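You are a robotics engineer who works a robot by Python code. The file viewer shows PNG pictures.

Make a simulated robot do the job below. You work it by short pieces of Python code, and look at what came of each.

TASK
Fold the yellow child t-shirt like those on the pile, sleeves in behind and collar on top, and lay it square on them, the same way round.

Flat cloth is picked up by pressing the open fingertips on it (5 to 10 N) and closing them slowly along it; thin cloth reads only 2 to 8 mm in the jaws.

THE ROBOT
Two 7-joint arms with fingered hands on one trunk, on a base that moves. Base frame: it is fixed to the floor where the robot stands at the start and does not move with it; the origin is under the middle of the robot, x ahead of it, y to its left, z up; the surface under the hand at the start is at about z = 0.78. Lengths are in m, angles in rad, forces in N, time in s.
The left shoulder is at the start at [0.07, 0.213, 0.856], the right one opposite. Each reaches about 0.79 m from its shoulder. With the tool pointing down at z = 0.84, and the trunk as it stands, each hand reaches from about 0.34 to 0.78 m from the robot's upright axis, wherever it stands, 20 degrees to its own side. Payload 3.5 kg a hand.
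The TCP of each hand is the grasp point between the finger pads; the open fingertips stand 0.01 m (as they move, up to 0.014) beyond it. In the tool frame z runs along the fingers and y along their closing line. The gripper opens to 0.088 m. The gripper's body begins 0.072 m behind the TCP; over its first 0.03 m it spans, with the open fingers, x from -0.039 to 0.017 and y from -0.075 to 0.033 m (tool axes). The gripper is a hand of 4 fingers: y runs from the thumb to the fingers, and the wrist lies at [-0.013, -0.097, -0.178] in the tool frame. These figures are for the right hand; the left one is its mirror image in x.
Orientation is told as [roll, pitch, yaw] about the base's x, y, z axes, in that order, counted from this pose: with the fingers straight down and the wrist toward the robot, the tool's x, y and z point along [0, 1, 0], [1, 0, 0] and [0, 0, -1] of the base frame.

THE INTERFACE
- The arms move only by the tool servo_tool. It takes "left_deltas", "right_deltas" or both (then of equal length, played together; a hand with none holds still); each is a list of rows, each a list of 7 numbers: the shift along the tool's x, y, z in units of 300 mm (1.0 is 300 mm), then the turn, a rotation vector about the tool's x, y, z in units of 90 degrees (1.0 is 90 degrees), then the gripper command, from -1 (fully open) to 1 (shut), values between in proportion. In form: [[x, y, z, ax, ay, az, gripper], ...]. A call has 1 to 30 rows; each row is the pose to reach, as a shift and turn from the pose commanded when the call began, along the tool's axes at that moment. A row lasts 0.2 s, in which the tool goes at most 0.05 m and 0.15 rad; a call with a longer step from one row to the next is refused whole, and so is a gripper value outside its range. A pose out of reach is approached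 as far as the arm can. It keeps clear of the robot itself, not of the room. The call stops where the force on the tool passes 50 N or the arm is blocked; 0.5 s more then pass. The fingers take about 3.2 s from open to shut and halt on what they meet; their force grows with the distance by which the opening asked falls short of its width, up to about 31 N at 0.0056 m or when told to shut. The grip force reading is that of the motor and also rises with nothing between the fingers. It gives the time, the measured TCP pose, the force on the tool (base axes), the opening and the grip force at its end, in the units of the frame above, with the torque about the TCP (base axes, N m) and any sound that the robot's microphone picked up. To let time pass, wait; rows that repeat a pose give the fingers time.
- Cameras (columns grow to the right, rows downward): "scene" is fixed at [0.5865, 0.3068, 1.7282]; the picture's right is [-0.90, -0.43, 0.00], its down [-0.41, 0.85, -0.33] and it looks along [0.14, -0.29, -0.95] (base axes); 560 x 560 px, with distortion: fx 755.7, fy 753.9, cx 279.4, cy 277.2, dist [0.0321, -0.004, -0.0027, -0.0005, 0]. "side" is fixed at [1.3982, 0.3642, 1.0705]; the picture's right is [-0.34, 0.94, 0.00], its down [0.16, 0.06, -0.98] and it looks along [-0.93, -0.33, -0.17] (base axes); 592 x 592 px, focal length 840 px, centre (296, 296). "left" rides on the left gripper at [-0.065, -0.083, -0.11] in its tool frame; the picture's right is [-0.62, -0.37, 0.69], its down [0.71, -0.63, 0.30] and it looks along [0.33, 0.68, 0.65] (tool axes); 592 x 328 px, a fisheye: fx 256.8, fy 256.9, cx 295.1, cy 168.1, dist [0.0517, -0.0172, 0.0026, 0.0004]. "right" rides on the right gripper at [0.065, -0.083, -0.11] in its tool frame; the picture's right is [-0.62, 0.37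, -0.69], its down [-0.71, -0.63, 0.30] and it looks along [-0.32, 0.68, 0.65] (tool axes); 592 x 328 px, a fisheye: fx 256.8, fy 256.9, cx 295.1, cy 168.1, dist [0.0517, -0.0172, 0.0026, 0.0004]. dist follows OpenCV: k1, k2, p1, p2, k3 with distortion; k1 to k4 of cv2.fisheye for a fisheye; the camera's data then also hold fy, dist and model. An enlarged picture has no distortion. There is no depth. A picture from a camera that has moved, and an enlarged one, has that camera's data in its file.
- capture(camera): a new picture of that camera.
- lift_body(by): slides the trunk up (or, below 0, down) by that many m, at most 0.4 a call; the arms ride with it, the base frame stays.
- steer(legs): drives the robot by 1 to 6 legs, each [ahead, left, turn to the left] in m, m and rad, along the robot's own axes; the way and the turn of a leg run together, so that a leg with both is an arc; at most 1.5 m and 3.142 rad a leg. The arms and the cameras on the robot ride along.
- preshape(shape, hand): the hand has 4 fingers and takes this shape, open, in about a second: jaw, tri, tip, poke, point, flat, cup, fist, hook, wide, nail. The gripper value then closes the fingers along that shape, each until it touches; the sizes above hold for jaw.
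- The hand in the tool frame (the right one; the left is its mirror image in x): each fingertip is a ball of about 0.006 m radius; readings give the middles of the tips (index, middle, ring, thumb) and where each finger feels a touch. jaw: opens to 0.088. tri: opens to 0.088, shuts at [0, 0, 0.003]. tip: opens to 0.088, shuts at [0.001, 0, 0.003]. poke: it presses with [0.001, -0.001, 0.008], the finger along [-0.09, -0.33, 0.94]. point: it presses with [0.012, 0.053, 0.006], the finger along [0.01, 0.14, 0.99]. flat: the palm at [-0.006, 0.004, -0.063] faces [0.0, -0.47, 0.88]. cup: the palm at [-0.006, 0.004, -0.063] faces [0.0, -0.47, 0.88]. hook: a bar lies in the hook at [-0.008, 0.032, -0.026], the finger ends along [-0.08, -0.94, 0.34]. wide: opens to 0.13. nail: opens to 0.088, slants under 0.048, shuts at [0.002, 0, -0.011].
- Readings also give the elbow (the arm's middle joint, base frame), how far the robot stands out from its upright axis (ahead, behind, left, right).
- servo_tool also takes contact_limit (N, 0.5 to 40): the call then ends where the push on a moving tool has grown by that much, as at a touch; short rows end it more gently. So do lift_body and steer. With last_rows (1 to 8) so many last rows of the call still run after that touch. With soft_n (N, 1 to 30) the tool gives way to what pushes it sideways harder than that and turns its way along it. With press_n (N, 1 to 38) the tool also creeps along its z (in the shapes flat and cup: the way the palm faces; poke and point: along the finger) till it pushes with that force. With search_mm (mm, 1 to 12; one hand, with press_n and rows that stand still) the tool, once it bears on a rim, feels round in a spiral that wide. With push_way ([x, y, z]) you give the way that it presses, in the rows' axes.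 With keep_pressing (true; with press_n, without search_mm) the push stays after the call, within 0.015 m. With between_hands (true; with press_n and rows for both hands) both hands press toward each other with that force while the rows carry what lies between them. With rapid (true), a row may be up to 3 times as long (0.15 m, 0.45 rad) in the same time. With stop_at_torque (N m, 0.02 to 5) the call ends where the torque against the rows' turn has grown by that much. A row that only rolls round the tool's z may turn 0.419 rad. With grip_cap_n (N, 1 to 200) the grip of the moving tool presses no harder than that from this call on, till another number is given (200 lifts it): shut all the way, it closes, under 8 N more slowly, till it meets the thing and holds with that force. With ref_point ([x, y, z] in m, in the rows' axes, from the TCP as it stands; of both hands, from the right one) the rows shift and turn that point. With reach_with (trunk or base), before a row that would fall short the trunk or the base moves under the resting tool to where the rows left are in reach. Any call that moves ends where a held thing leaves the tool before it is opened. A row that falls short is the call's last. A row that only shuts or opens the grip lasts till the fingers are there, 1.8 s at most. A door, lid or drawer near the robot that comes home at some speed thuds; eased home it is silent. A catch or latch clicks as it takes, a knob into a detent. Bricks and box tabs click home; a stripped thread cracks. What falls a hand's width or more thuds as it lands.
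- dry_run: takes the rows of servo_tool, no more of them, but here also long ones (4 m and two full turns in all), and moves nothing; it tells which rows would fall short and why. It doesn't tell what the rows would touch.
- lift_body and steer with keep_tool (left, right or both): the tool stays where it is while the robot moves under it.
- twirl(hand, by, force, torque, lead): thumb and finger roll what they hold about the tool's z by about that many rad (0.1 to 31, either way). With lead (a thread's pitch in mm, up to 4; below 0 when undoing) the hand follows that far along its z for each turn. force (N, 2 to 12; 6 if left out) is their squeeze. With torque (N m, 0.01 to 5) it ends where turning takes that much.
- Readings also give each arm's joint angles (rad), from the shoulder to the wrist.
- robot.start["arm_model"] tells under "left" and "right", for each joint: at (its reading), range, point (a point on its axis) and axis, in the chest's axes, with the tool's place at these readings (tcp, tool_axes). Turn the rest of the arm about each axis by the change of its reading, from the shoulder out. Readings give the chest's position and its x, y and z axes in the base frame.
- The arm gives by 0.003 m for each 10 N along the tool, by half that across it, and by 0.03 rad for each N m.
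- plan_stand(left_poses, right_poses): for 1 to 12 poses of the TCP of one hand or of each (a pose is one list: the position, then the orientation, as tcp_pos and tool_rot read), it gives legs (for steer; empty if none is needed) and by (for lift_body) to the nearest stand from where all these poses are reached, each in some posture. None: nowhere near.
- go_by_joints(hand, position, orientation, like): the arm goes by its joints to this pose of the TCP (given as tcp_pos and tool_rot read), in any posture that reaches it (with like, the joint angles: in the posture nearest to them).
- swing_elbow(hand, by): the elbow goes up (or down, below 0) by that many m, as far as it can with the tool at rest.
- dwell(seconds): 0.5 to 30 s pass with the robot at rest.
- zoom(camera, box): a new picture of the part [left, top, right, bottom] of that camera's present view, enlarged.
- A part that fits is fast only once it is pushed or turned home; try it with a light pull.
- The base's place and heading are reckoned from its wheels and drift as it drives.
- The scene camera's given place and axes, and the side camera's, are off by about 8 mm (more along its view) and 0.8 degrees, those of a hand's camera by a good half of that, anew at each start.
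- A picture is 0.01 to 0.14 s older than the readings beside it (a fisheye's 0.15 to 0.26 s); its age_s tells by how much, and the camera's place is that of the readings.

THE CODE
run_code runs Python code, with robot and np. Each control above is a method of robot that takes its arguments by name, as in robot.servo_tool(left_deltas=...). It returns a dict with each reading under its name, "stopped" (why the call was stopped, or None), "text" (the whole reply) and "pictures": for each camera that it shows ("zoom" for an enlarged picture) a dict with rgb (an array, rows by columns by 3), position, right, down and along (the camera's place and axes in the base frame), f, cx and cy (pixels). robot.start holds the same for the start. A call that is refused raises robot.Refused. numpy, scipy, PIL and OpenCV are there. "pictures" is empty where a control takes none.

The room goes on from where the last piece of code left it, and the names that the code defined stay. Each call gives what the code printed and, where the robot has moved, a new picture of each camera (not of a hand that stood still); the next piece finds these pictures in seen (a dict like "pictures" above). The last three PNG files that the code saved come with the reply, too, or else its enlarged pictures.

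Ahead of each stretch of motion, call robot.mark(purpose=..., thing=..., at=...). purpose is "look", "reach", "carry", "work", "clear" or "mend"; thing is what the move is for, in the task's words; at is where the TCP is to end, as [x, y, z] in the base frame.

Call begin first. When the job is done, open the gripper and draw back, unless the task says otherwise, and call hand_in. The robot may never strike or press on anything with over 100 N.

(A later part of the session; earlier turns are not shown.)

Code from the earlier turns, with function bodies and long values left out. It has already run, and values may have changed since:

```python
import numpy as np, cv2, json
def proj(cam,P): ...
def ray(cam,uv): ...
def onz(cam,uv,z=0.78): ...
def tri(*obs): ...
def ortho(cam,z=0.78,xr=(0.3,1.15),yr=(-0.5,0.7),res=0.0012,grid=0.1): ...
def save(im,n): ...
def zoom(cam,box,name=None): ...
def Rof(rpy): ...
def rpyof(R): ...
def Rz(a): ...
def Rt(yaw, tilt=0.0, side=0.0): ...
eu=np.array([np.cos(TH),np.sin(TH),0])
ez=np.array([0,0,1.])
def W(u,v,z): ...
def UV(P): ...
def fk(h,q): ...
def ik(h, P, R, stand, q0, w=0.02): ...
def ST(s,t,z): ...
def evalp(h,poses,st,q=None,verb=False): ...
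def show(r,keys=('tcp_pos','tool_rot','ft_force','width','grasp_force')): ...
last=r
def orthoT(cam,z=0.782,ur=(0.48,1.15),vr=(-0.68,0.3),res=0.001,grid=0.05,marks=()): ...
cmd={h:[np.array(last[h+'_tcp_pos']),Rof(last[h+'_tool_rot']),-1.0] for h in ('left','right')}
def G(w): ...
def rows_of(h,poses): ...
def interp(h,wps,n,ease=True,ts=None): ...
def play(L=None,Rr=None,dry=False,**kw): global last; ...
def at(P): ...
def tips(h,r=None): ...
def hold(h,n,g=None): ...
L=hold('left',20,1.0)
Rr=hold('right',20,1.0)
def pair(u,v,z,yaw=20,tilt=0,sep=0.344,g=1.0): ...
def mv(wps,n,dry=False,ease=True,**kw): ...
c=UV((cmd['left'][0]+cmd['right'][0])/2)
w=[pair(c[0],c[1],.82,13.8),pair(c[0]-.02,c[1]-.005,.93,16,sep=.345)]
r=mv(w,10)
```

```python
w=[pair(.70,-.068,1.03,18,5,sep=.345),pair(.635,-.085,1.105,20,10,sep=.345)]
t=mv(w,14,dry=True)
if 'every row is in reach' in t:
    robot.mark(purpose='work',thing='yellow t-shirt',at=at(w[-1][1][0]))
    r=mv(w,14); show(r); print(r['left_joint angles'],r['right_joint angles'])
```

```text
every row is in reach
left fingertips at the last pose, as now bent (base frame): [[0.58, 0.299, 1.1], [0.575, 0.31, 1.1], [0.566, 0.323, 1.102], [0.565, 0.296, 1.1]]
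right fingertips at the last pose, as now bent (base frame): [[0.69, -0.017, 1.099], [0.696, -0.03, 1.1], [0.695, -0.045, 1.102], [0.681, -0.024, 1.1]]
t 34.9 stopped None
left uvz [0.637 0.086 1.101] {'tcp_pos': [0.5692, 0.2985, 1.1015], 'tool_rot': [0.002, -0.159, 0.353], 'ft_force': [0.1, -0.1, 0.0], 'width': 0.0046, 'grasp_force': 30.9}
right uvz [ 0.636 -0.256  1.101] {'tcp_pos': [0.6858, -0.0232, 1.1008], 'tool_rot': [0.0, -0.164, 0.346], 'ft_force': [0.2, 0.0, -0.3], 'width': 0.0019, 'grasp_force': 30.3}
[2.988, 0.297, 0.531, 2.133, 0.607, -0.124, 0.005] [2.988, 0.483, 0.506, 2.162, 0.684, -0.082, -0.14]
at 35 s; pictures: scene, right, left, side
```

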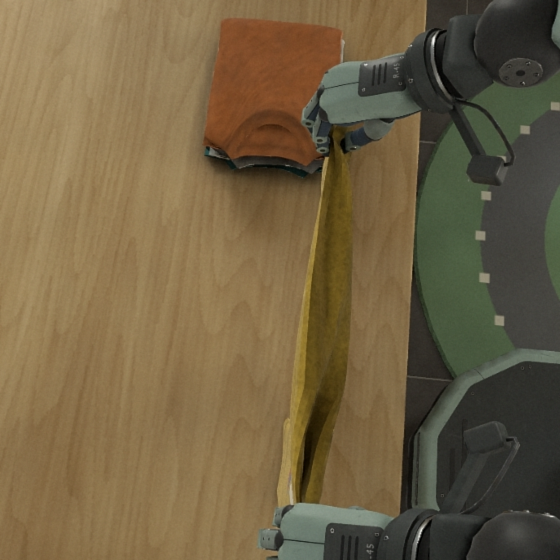

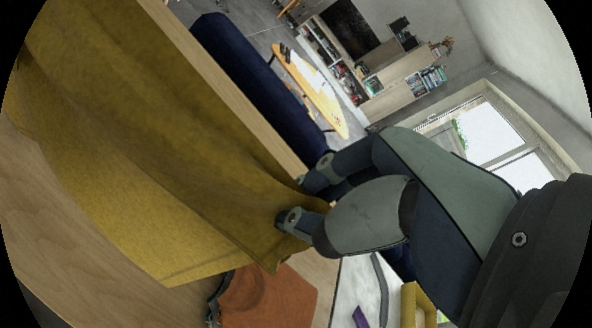

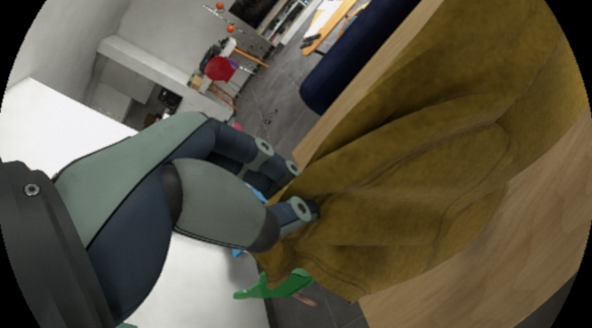

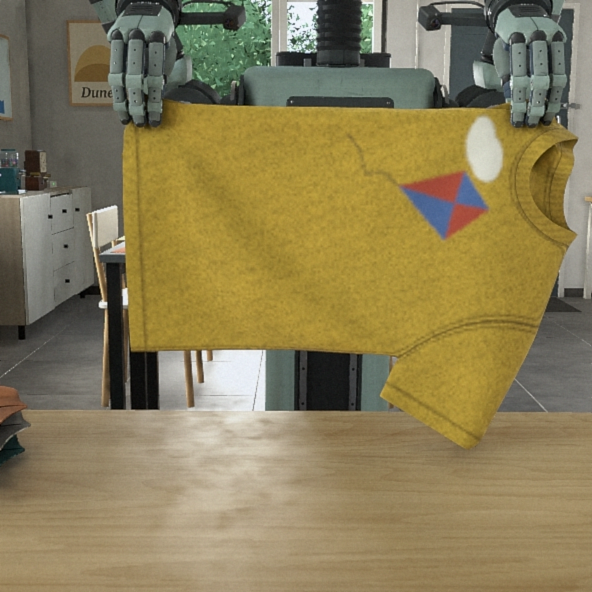

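```python
def onu(cam,uv,u):
    o,d=ray(cam,uv); return UV(o+d*(u-o@eu)/(d@eu))
sd=seen['side']
for n,uv in dict(idxR=(156,124),idxL=(517,124),topR=(170,102),topM=(330,108),topL=(495,104),hemlow=(131,351),mid=(280,350),pit=(399,356),tip=(472,448),sl1=(380,396),neck=(531,178),colA=(577,139),colB=(576,235),hemtop=(123,125),kite=(400,186)).items(): print(n,onu(sd,uv,0.645))
print([UV(p) for p in tips('right')],[UV(p) for p in tips('left')])
zoom('side',[440,70,592,260],'z1.png'); zoom('scene',[240,340,420,560],'z2.png')
P3=dict(seen)
```

```text
idxR [ 0.645 -0.261  1.092]
idxL [0.645 0.073 1.092]
topR [ 0.645 -0.248  1.111]
topM [ 0.645 -0.1    1.106]
topL [0.645 0.052 1.11 ]
hemlow [ 0.645 -0.292  0.876]
mid [ 0.645 -0.147  0.877]
pit [ 0.645 -0.032  0.871]
tip [0.645 0.043 0.777]
sl1 [ 0.645 -0.049  0.83 ]
neck [0.645 0.089 1.042]
colA [0.645 0.13  1.078]
colB [0.645 0.134 0.988]
hemtop [ 0.645 -0.292  1.091]
kite [ 0.645 -0.034  1.035]
[array([ 0.644, -0.251,  1.099]), array([ 0.645, -0.265,  1.099]), array([ 0.639, -0.279,  1.101]), array([ 0.634, -0.255,  1.1  ])] [array([0.648, 0.08 , 1.1  ]), array([0.646, 0.094, 1.1  ]), array([0.642, 0.109, 1.102]), array([0.632, 0.084, 1.1  ])]
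at 37 s; pictures: z1.png, z2.png
```

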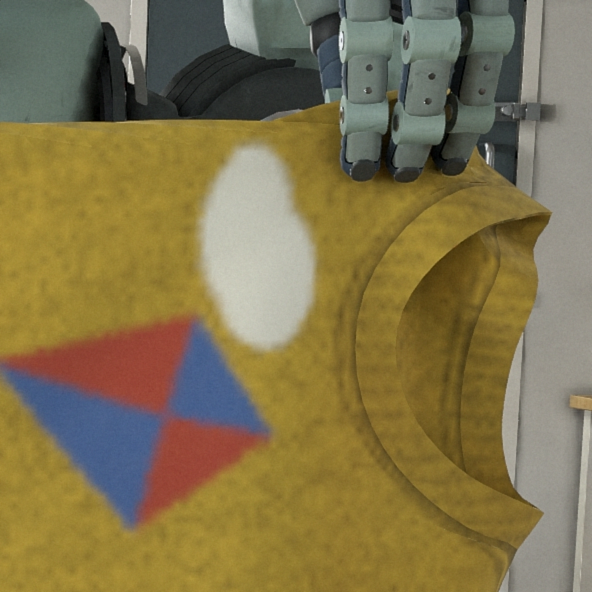

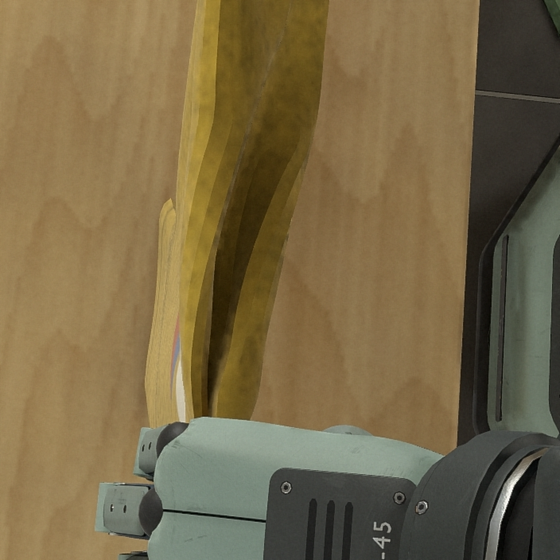

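```python
w=[pair(.675,-.085,1.095,20,10,sep=.345),pair(.72,-.085,1.055,20,10,sep=.345),pair(.77,-.085,1.008,20,10,sep=.345)]
robot.mark(purpose='work',thing='yellow t-shirt',at=at(w[-1][1][0]))
r=mv(w,14); show(r)
```

```text
t 40.5 stopped None
left uvz [0.77  0.087 1.003] {'tcp_pos': [0.6942, 0.3455, 1.0034], 'tool_rot': [0.004, -0.165, 0.354], 'ft_force': [0.2, -0.4, -0.1], 'width': 0.0046, 'grasp_force': 31.6}
right uvz [ 0.771 -0.257  1.004] {'tcp_pos': [0.812, 0.022, 1.004], 'tool_rot': [0.002, -0.171, 0.348], 'ft_force': [-0.2, 0.2, 0.0], 'width': 0.0019, 'grasp_force': 31.1}
at 41 s; pictures: scene, right, left, side
```

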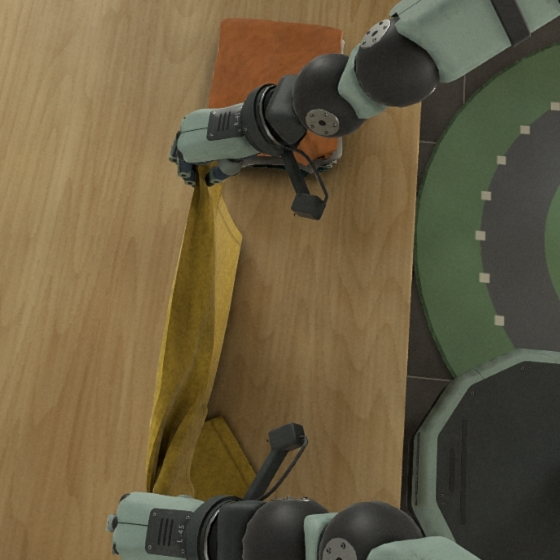

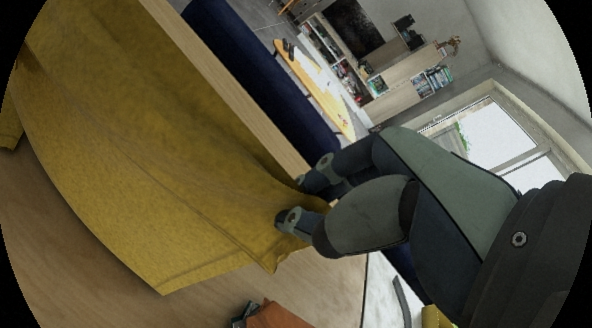

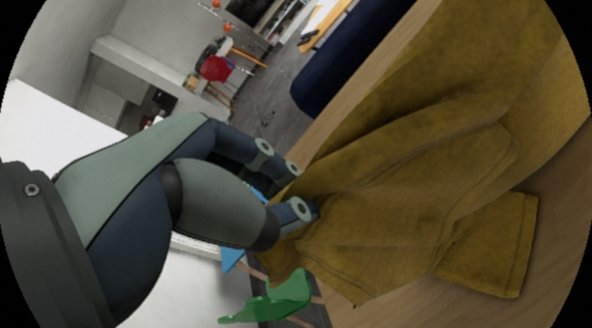

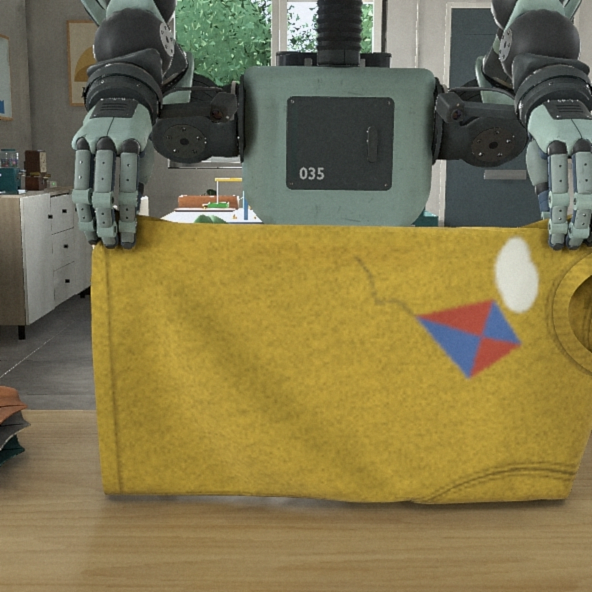

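```python
w=[pair(.80,-.085,.987,20,10,sep=.345),pair(.865,-.085,.93,20,10,sep=.345)]
robot.mark(purpose='work',thing='yellow t-shirt',at=at(w[-1][1][0]))
r=mv(w,11); show(r)
P4={c:robot.capture(camera=c)['pictures'][c] for c in ('scene','left','right','side')}
save(orthoT(P4['scene'],ur=(.55,1.0),vr=(-.4,0.2),res=.0007),'o1.png')
save(orthoT(P4['left'],ur=(.55,1.0),vr=(-.4,0.2),res=.0007),'o2.png')
save(orthoT(P4['right'],ur=(.55,1.0),vr=(-.4,0.2),res=.0007),'o3.png')
```

```text
t 43.8 stopped None
left uvz [0.866 0.086 0.923] {'tcp_pos': [0.7841, 0.3774, 0.9235], 'tool_rot': [0.006, -0.163, 0.354], 'ft_force': [0.1, -0.3, 0.0], 'width': 0.0046, 'grasp_force': 31.2}
right uvz [ 0.865 -0.257  0.925] {'tcp_pos': [0.901, 0.0543, 0.9246], 'tool_rot': [-0.003, -0.168, 0.349], 'ft_force': [-0.1, 0.3, 0.1], 'width': 0.0019, 'grasp_force': 30.9}
at 44 s; pictures: scene, right, left, side, o1.png, o2.png, o3.png
```

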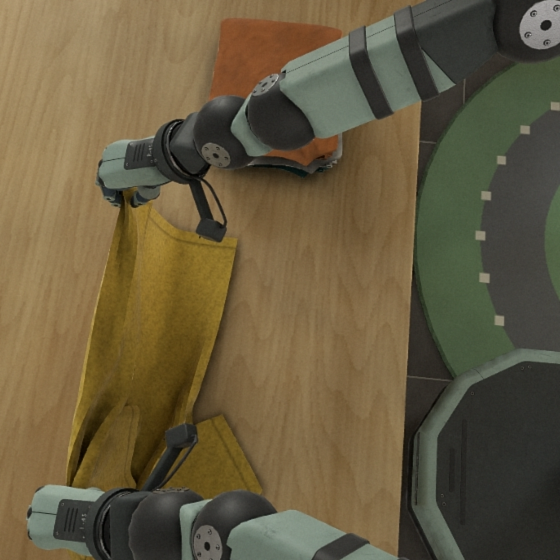

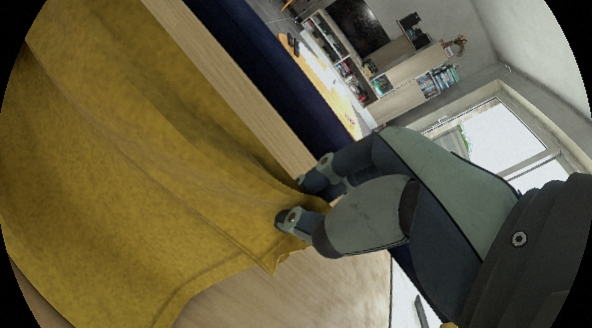

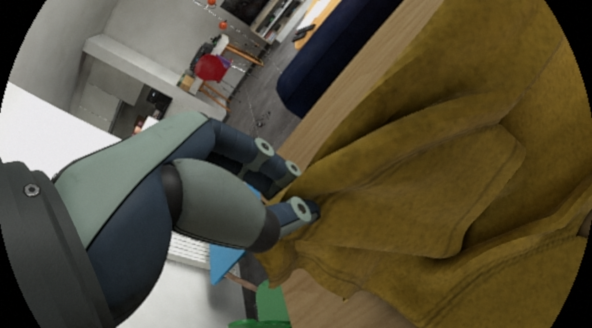

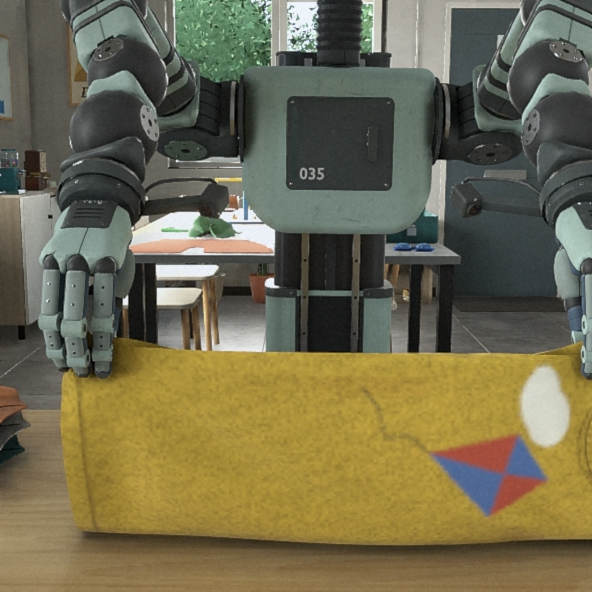

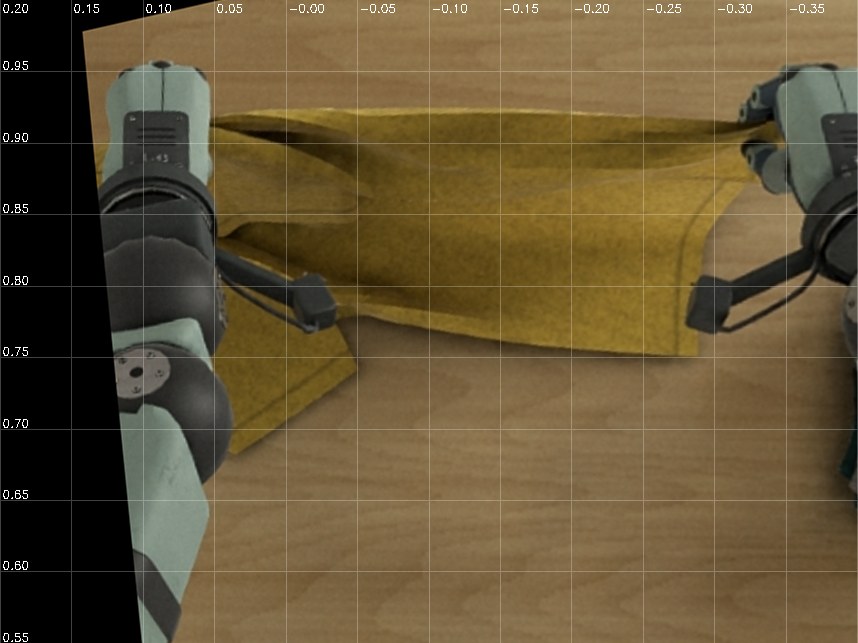

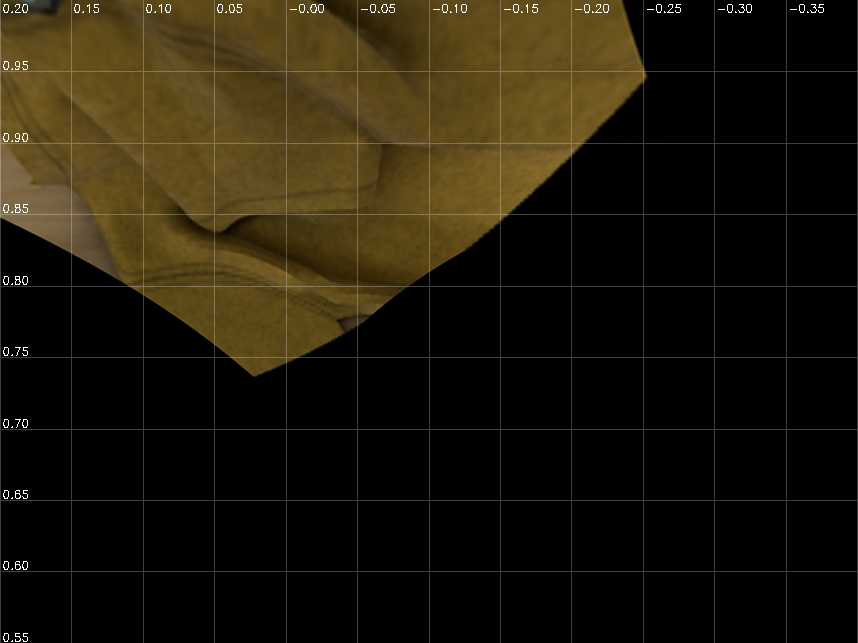

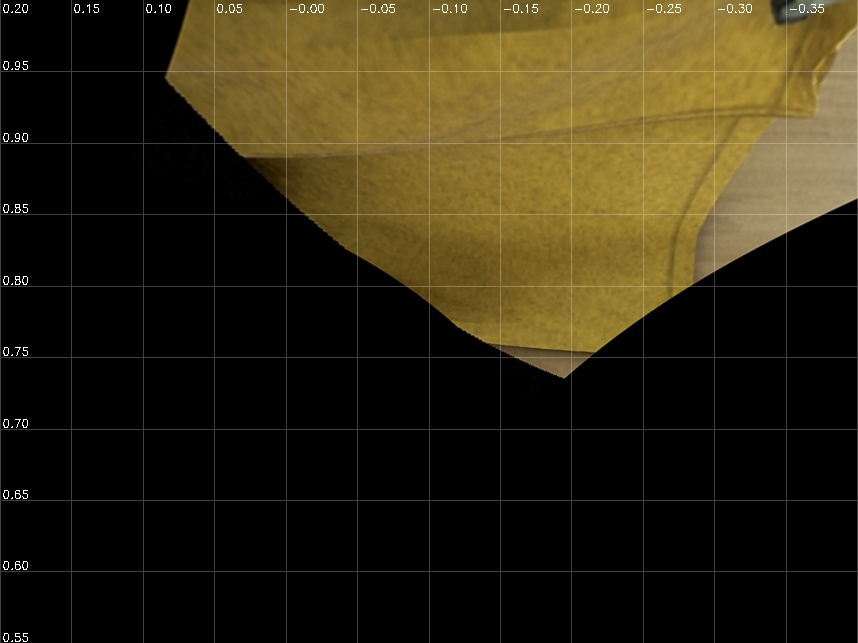

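```python
zoom('left',[392,128,592,328],'z1.png'); zoom('scene',[60,340,280,560],'z2.png'); zoom('left',[230,160,400,328],'z3.png')
```

```text
at 44 s; pictures: z1.png, z2.png, z3.png
```

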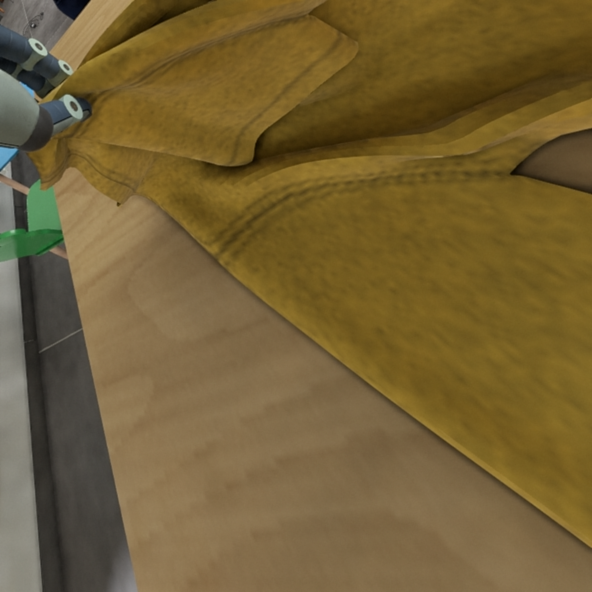

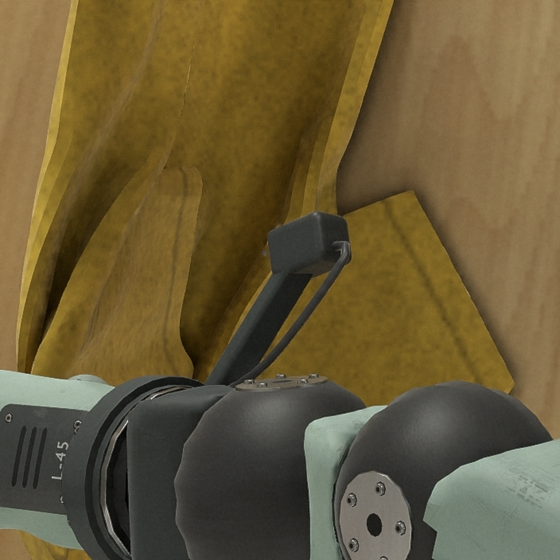

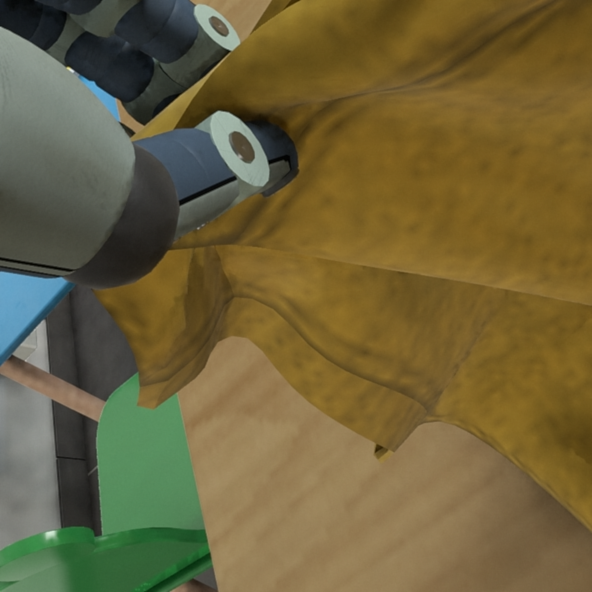

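```python
w=[pair(.90,-.085,.93,20,12,sep=.345)]
t=mv(w,5,dry=True)
if 'every row is in reach' in t:
    robot.mark(purpose='work',thing='yellow t-shirt',at=at(w[-1][1][0]))
    r=mv(w,5); show(r)
    P4={c:robot.capture(camera=c)['pictures'][c] for c in ('scene','left','right','side')}
    save(orthoT(P4['scene'],ur=(.55,1.0),vr=(-.4,0.2),res=.0007),'o1.png')
    zoom('left',[392,128,592,328],'z1.png')
```

```text
every row is in reach
left fingertips at the last pose, as now bent (base frame): [[0.826, 0.39, 0.93], [0.821, 0.402, 0.93], [0.812, 0.414, 0.932], [0.811, 0.387, 0.929]]
right fingertips at the last pose, as now bent (base frame): [[0.939, 0.073, 0.923], [0.944, 0.06, 0.923], [0.943, 0.045, 0.925], [0.93, 0.065, 0.923]]
t 46.4 stopped None
left uvz [0.899 0.088 0.93 ] {'tcp_pos': [0.8151, 0.3905, 0.9303], 'tool_rot': [-0.005, -0.208, 0.345], 'ft_force': [0.1, -0.1, -0.2], 'width': 0.0046, 'grasp_force': 30.6}
right uvz [ 0.899 -0.258  0.925] {'tcp_pos': [0.9333, 0.0657, 0.9253], 'tool_rot': [0.002, -0.197, 0.349], 'ft_force': [-0.4, 0.4, -0.2], 'width': 0.0019, 'grasp_force': 31.2}
at 47 s; pictures: scene, right, left, side, o1.png, z1.png
```

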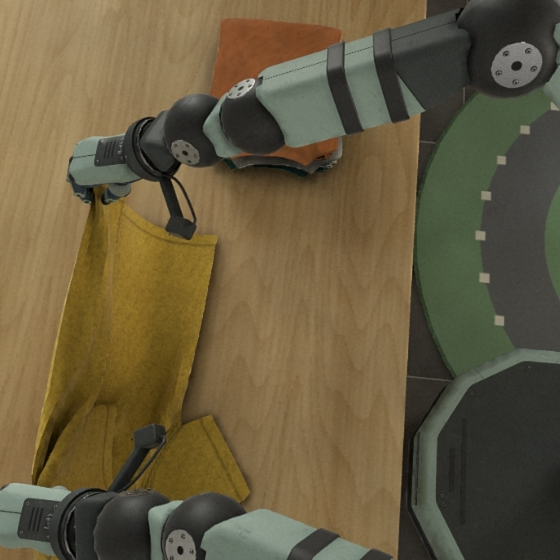

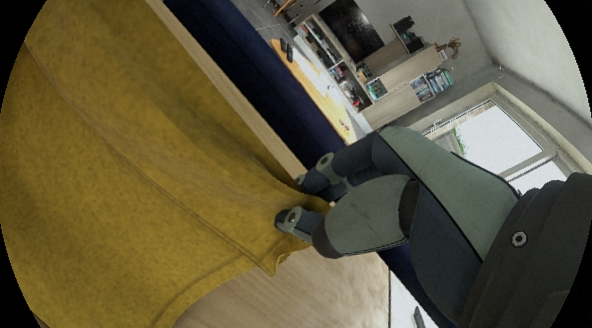

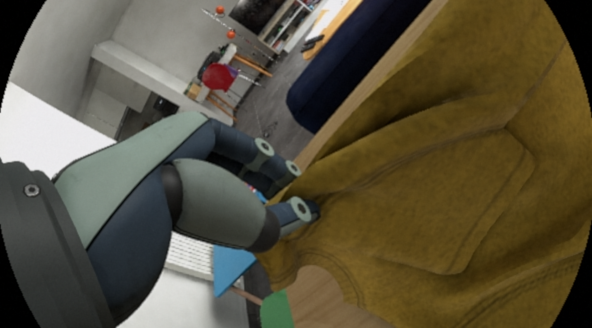

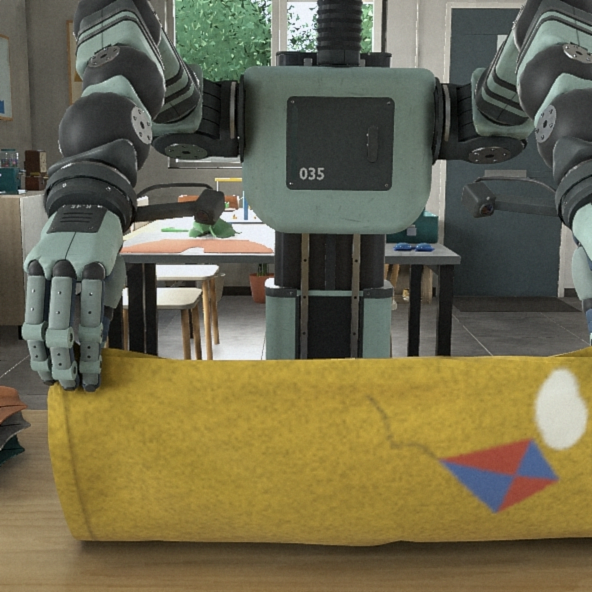

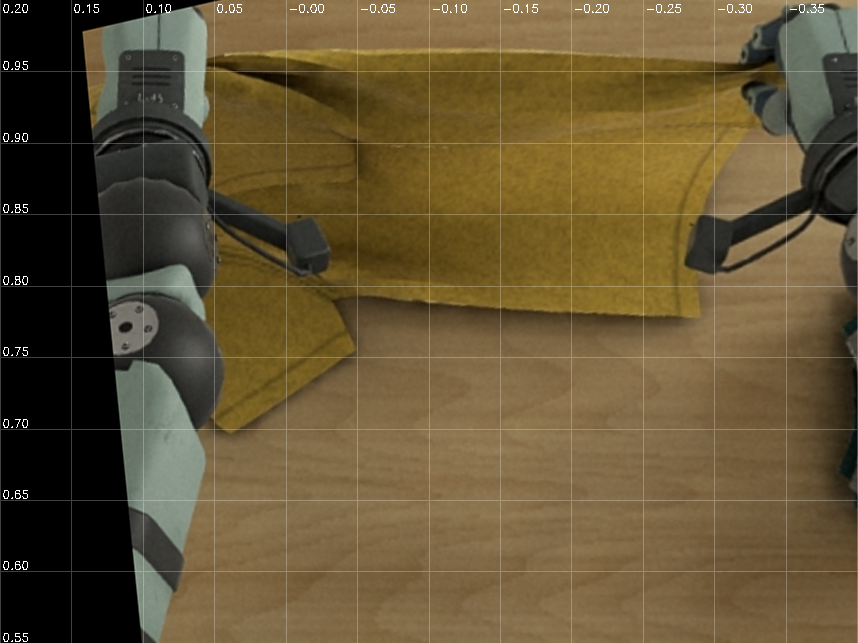

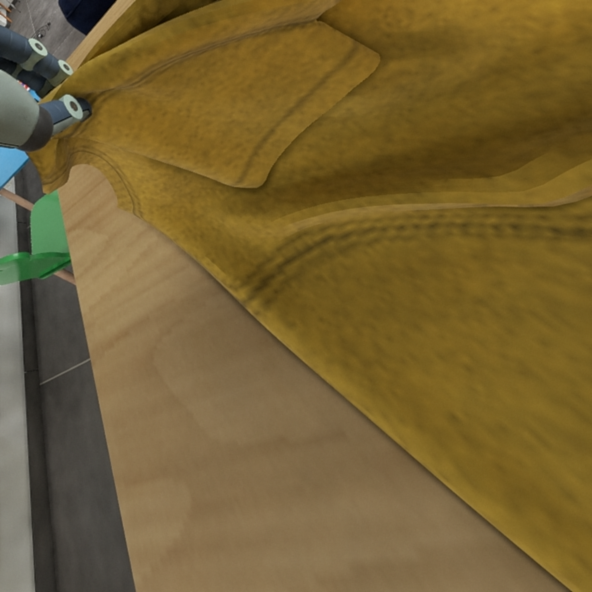

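```python
w=[pair(.852,-.085,.918,20,16,sep=.345),pair(.782,-.085,.864,20,26,sep=.345)]
robot.mark(purpose='work',thing='yellow t-shirt',at=at(w[-1][1][0]))
r=mv(w,14); show(r)
P4={c:robot.capture(camera=c)['pictures'][c] for c in ('scene','left','right','side')}
save(orthoT(P4['scene'],ur=(.55,1.0),vr=(-.4,0.2),res=.0007),'o1.png')
```

```text
t 50.0 stopped None
left uvz [0.782 0.09  0.865] {'tcp_pos': [0.7039, 0.3515, 0.8645], 'tool_rot': [-0.005, -0.454, 0.347], 'ft_force': [0.1, -0.2, 0.3], 'width': 0.0038, 'grasp_force': 31.2}
right uvz [ 0.781 -0.257  0.86 ] {'tcp_pos': [0.822, 0.0257, 0.8596], 'tool_rot': [0.002, -0.445, 0.344], 'ft_force': [-0.3, 0.6, 0.1], 'width': 0.0017, 'grasp_force': 31.1}
at 50 s; pictures: scene, right, left, side, o1.png
```

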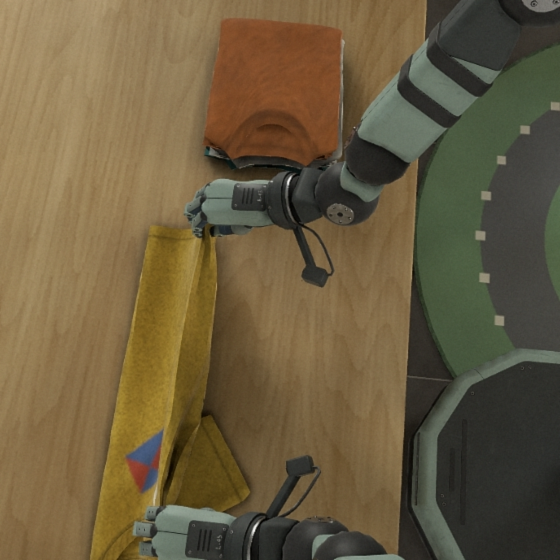

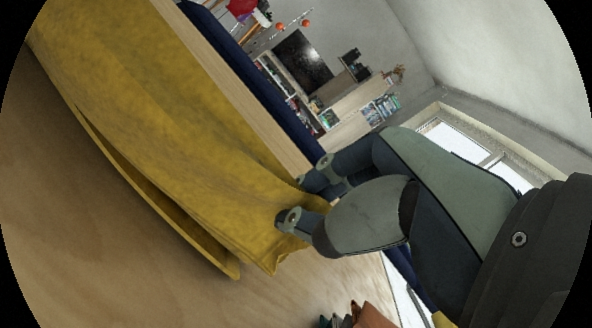

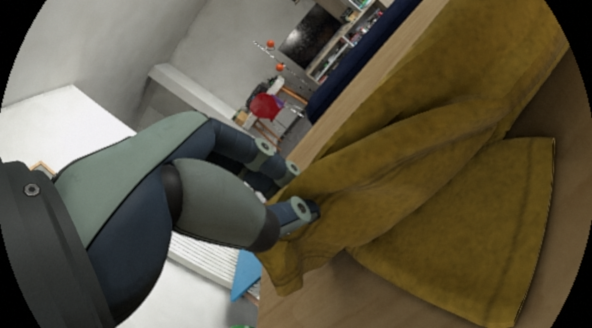

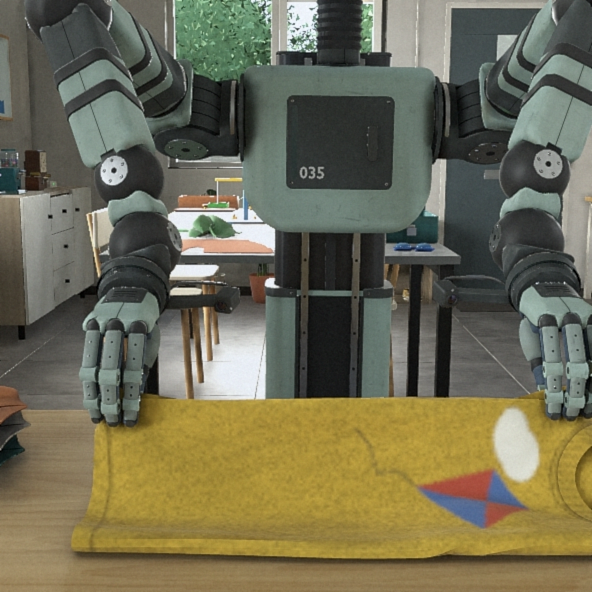

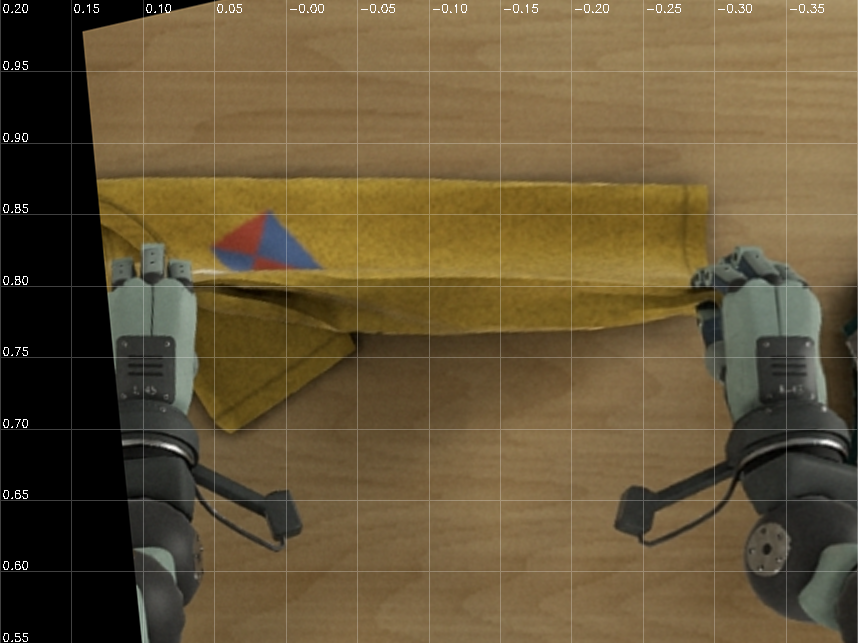

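```python
print(UV(onz(P4['right'],(238,279),.783)),UV(onz(P4['right'],(150,205),.783)),UV(onz(P4['right'],(90,130),.783)))
print('crease side',[UV(onz(P4['side'],p,.785)) for p in ((72,552),(300,558),(580,556))])
print('kite far',UV(onz(P4['scene'],(141,492),.795)))
zoom('right',[120,130,318,328],'z1.png'); zoom('left',[300,80,548,328],'z2.png'); zoom('side',[40,400,230,590],'z3.png')
```

```text
[ 0.789 -0.288  0.783] [ 0.788 -0.199  0.783] [ 0.795 -0.13   0.783]
crease side [array([ 0.877, -0.293,  0.785]), array([ 0.887, -0.13 ,  0.785]), array([0.885, 0.068, 0.785])]
kite far [0.825 0.052 0.795]
at 50 s; pictures: z1.png, z2.png, z3.png
```

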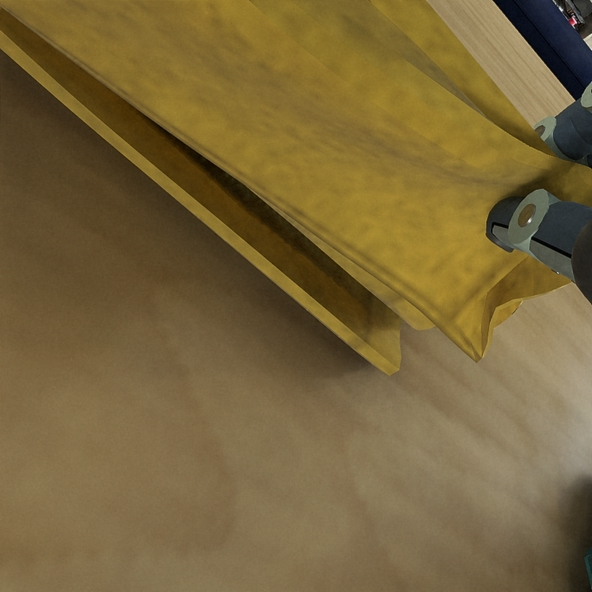

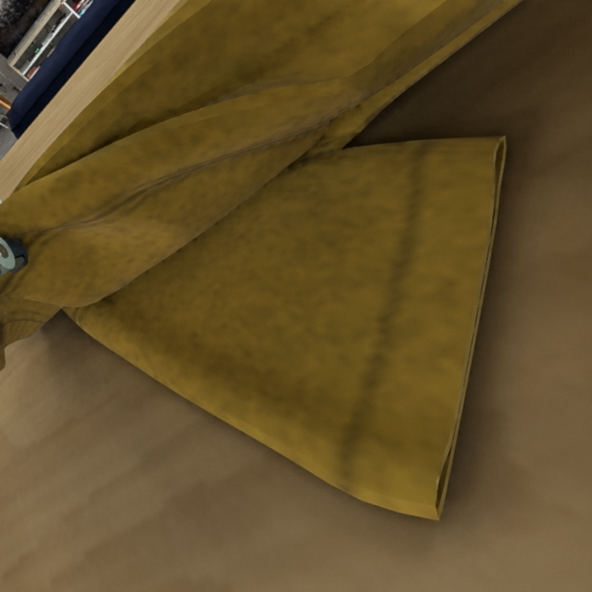

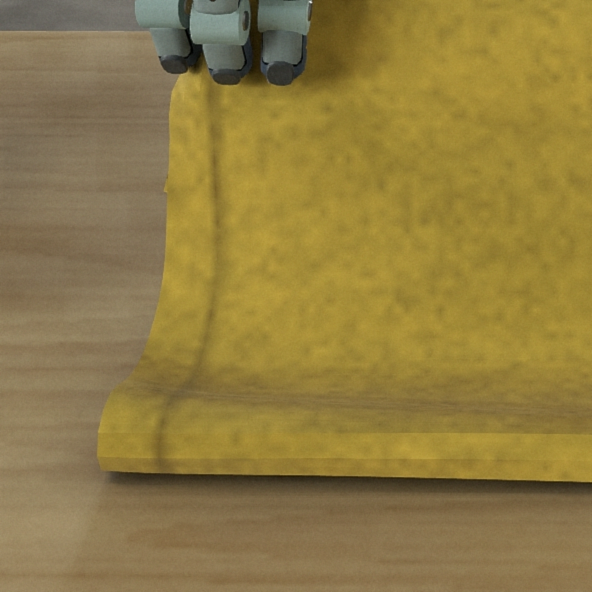

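```python
w=[pair(.755,-.085,.848,20,29,sep=.345),pair(.732,-.085,.828,20,31,sep=.345)]
robot.mark(purpose='work',thing='yellow t-shirt',at=at(w[-1][1][0]))
r=mv(w,9); show(r)
P4={c:robot.capture(camera=c)['pictures'][c] for c in ('scene','left','right','side')}
save(orthoT(P4['scene'],z=.79,ur=(.55,1.0),vr=(-.4,0.2),res=.0007),'o1.png')
zoom('right',[150,130,348,328],'z1.png')
```

```text
t 52.4 stopped None
left uvz [0.732 0.09  0.828] {'tcp_pos': [0.6569, 0.3344, 0.8284], 'tool_rot': [-0.007, -0.541, 0.347], 'ft_force': [0.6, -0.5, 0.2], 'width': 0.0038, 'grasp_force': 30.6}
right uvz [ 0.731 -0.258  0.824] {'tcp_pos': [0.7752, 0.0078, 0.824], 'tool_rot': [-0.002, -0.531, 0.342], 'ft_force': [-0.4, 0.8, 0.1], 'width': 0.0017, 'grasp_force': 31.2}
at 53 s; pictures: scene, right, left, side, o1.png, z1.png
```

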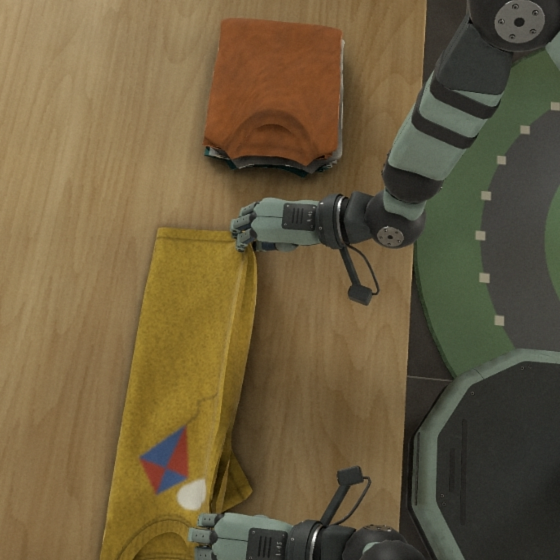

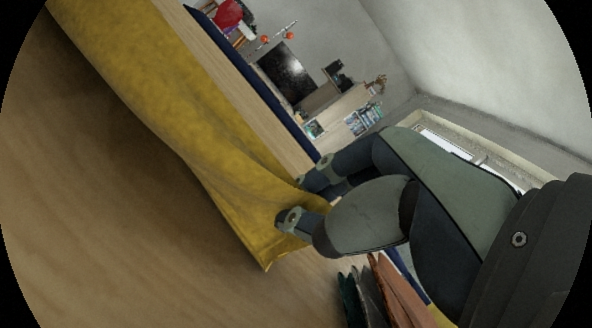

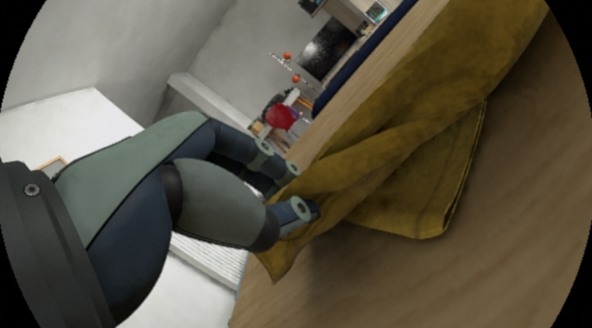

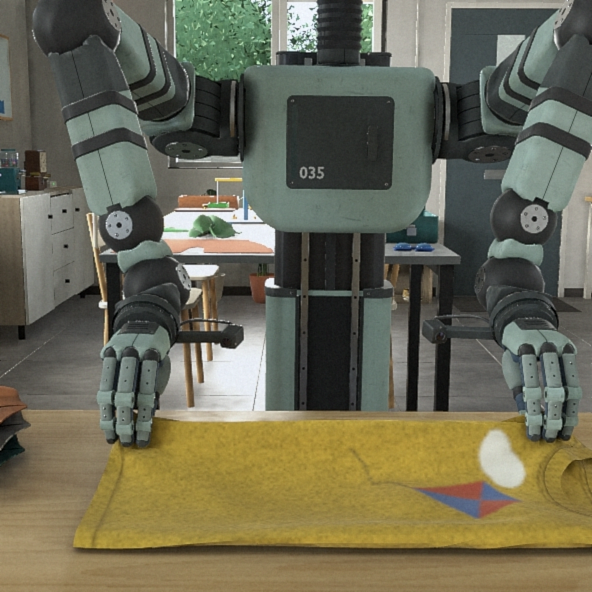

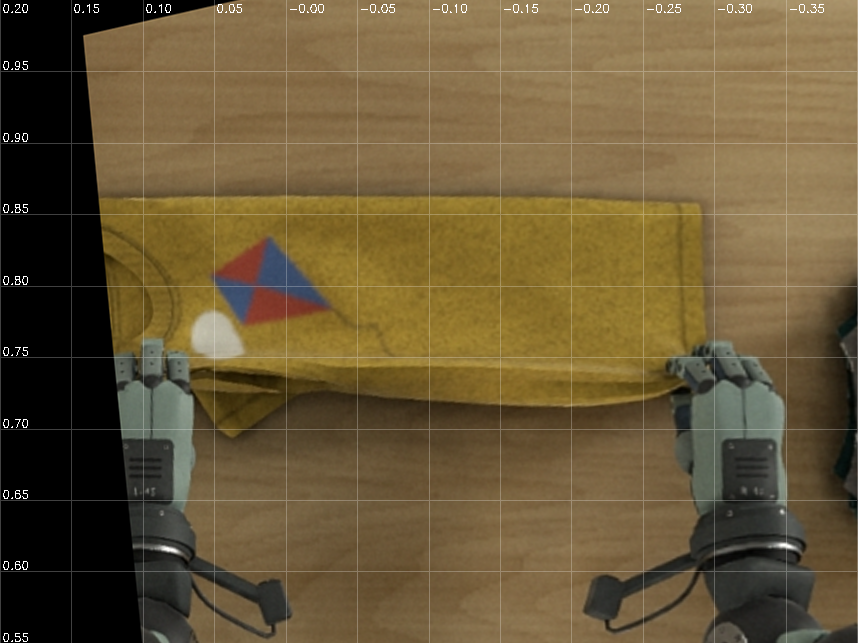

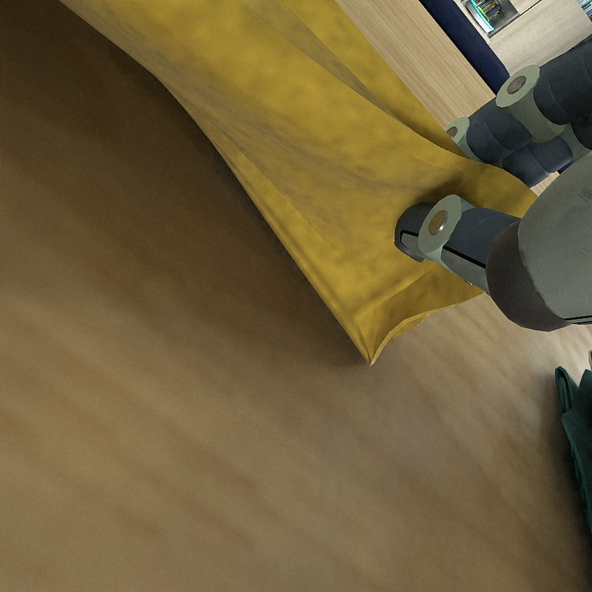

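```python
def pair2(u,z,tilt,g=1.0,dzr=0.004):
    a,b=pair(u,-.085,z,20,tilt,sep=.345,g=g); return a,(b[0]+ez*dzr,b[1],b[2])
w=[pair2(.715,.812,31),pair2(.700,.803,31)]
robot.mark(purpose='work',thing='yellow t-shirt',at=at(w[-1][1][0]))
r=mv(w,7,contact_limit=6); show(r)
P4={c:robot.capture(camera=c)['pictures'][c] for c in ('scene','left','right','side')}
save(orthoT(P4['scene'],z=.79,ur=(.55,1.0),vr=(-.4,0.2),res=.0007),'o1.png')
zoom('right',[150,130,348,328],'z1.png'); zoom('left',[230,100,458,328],'z2.png')
```

```text
t 55.5 stopped None
left uvz [0.7   0.089 0.804] {'tcp_pos': [0.6271, 0.3228, 0.8039], 'tool_rot': [-0.007, -0.541, 0.347], 'ft_force': [0.4, -0.3, 0.3], 'width': 0.0038, 'grasp_force': 31.0}
right uvz [ 0.699 -0.257  0.804] {'tcp_pos': [0.7448, -0.0026, 0.8037], 'tool_rot': [-0.003, -0.529, 0.342], 'ft_force': [-0.3, 0.5, -0.1], 'width': 0.0017, 'grasp_force': 30.7}
at 56 s; pictures: scene, right, left, side, o1.png, z1.png, z2.png
```

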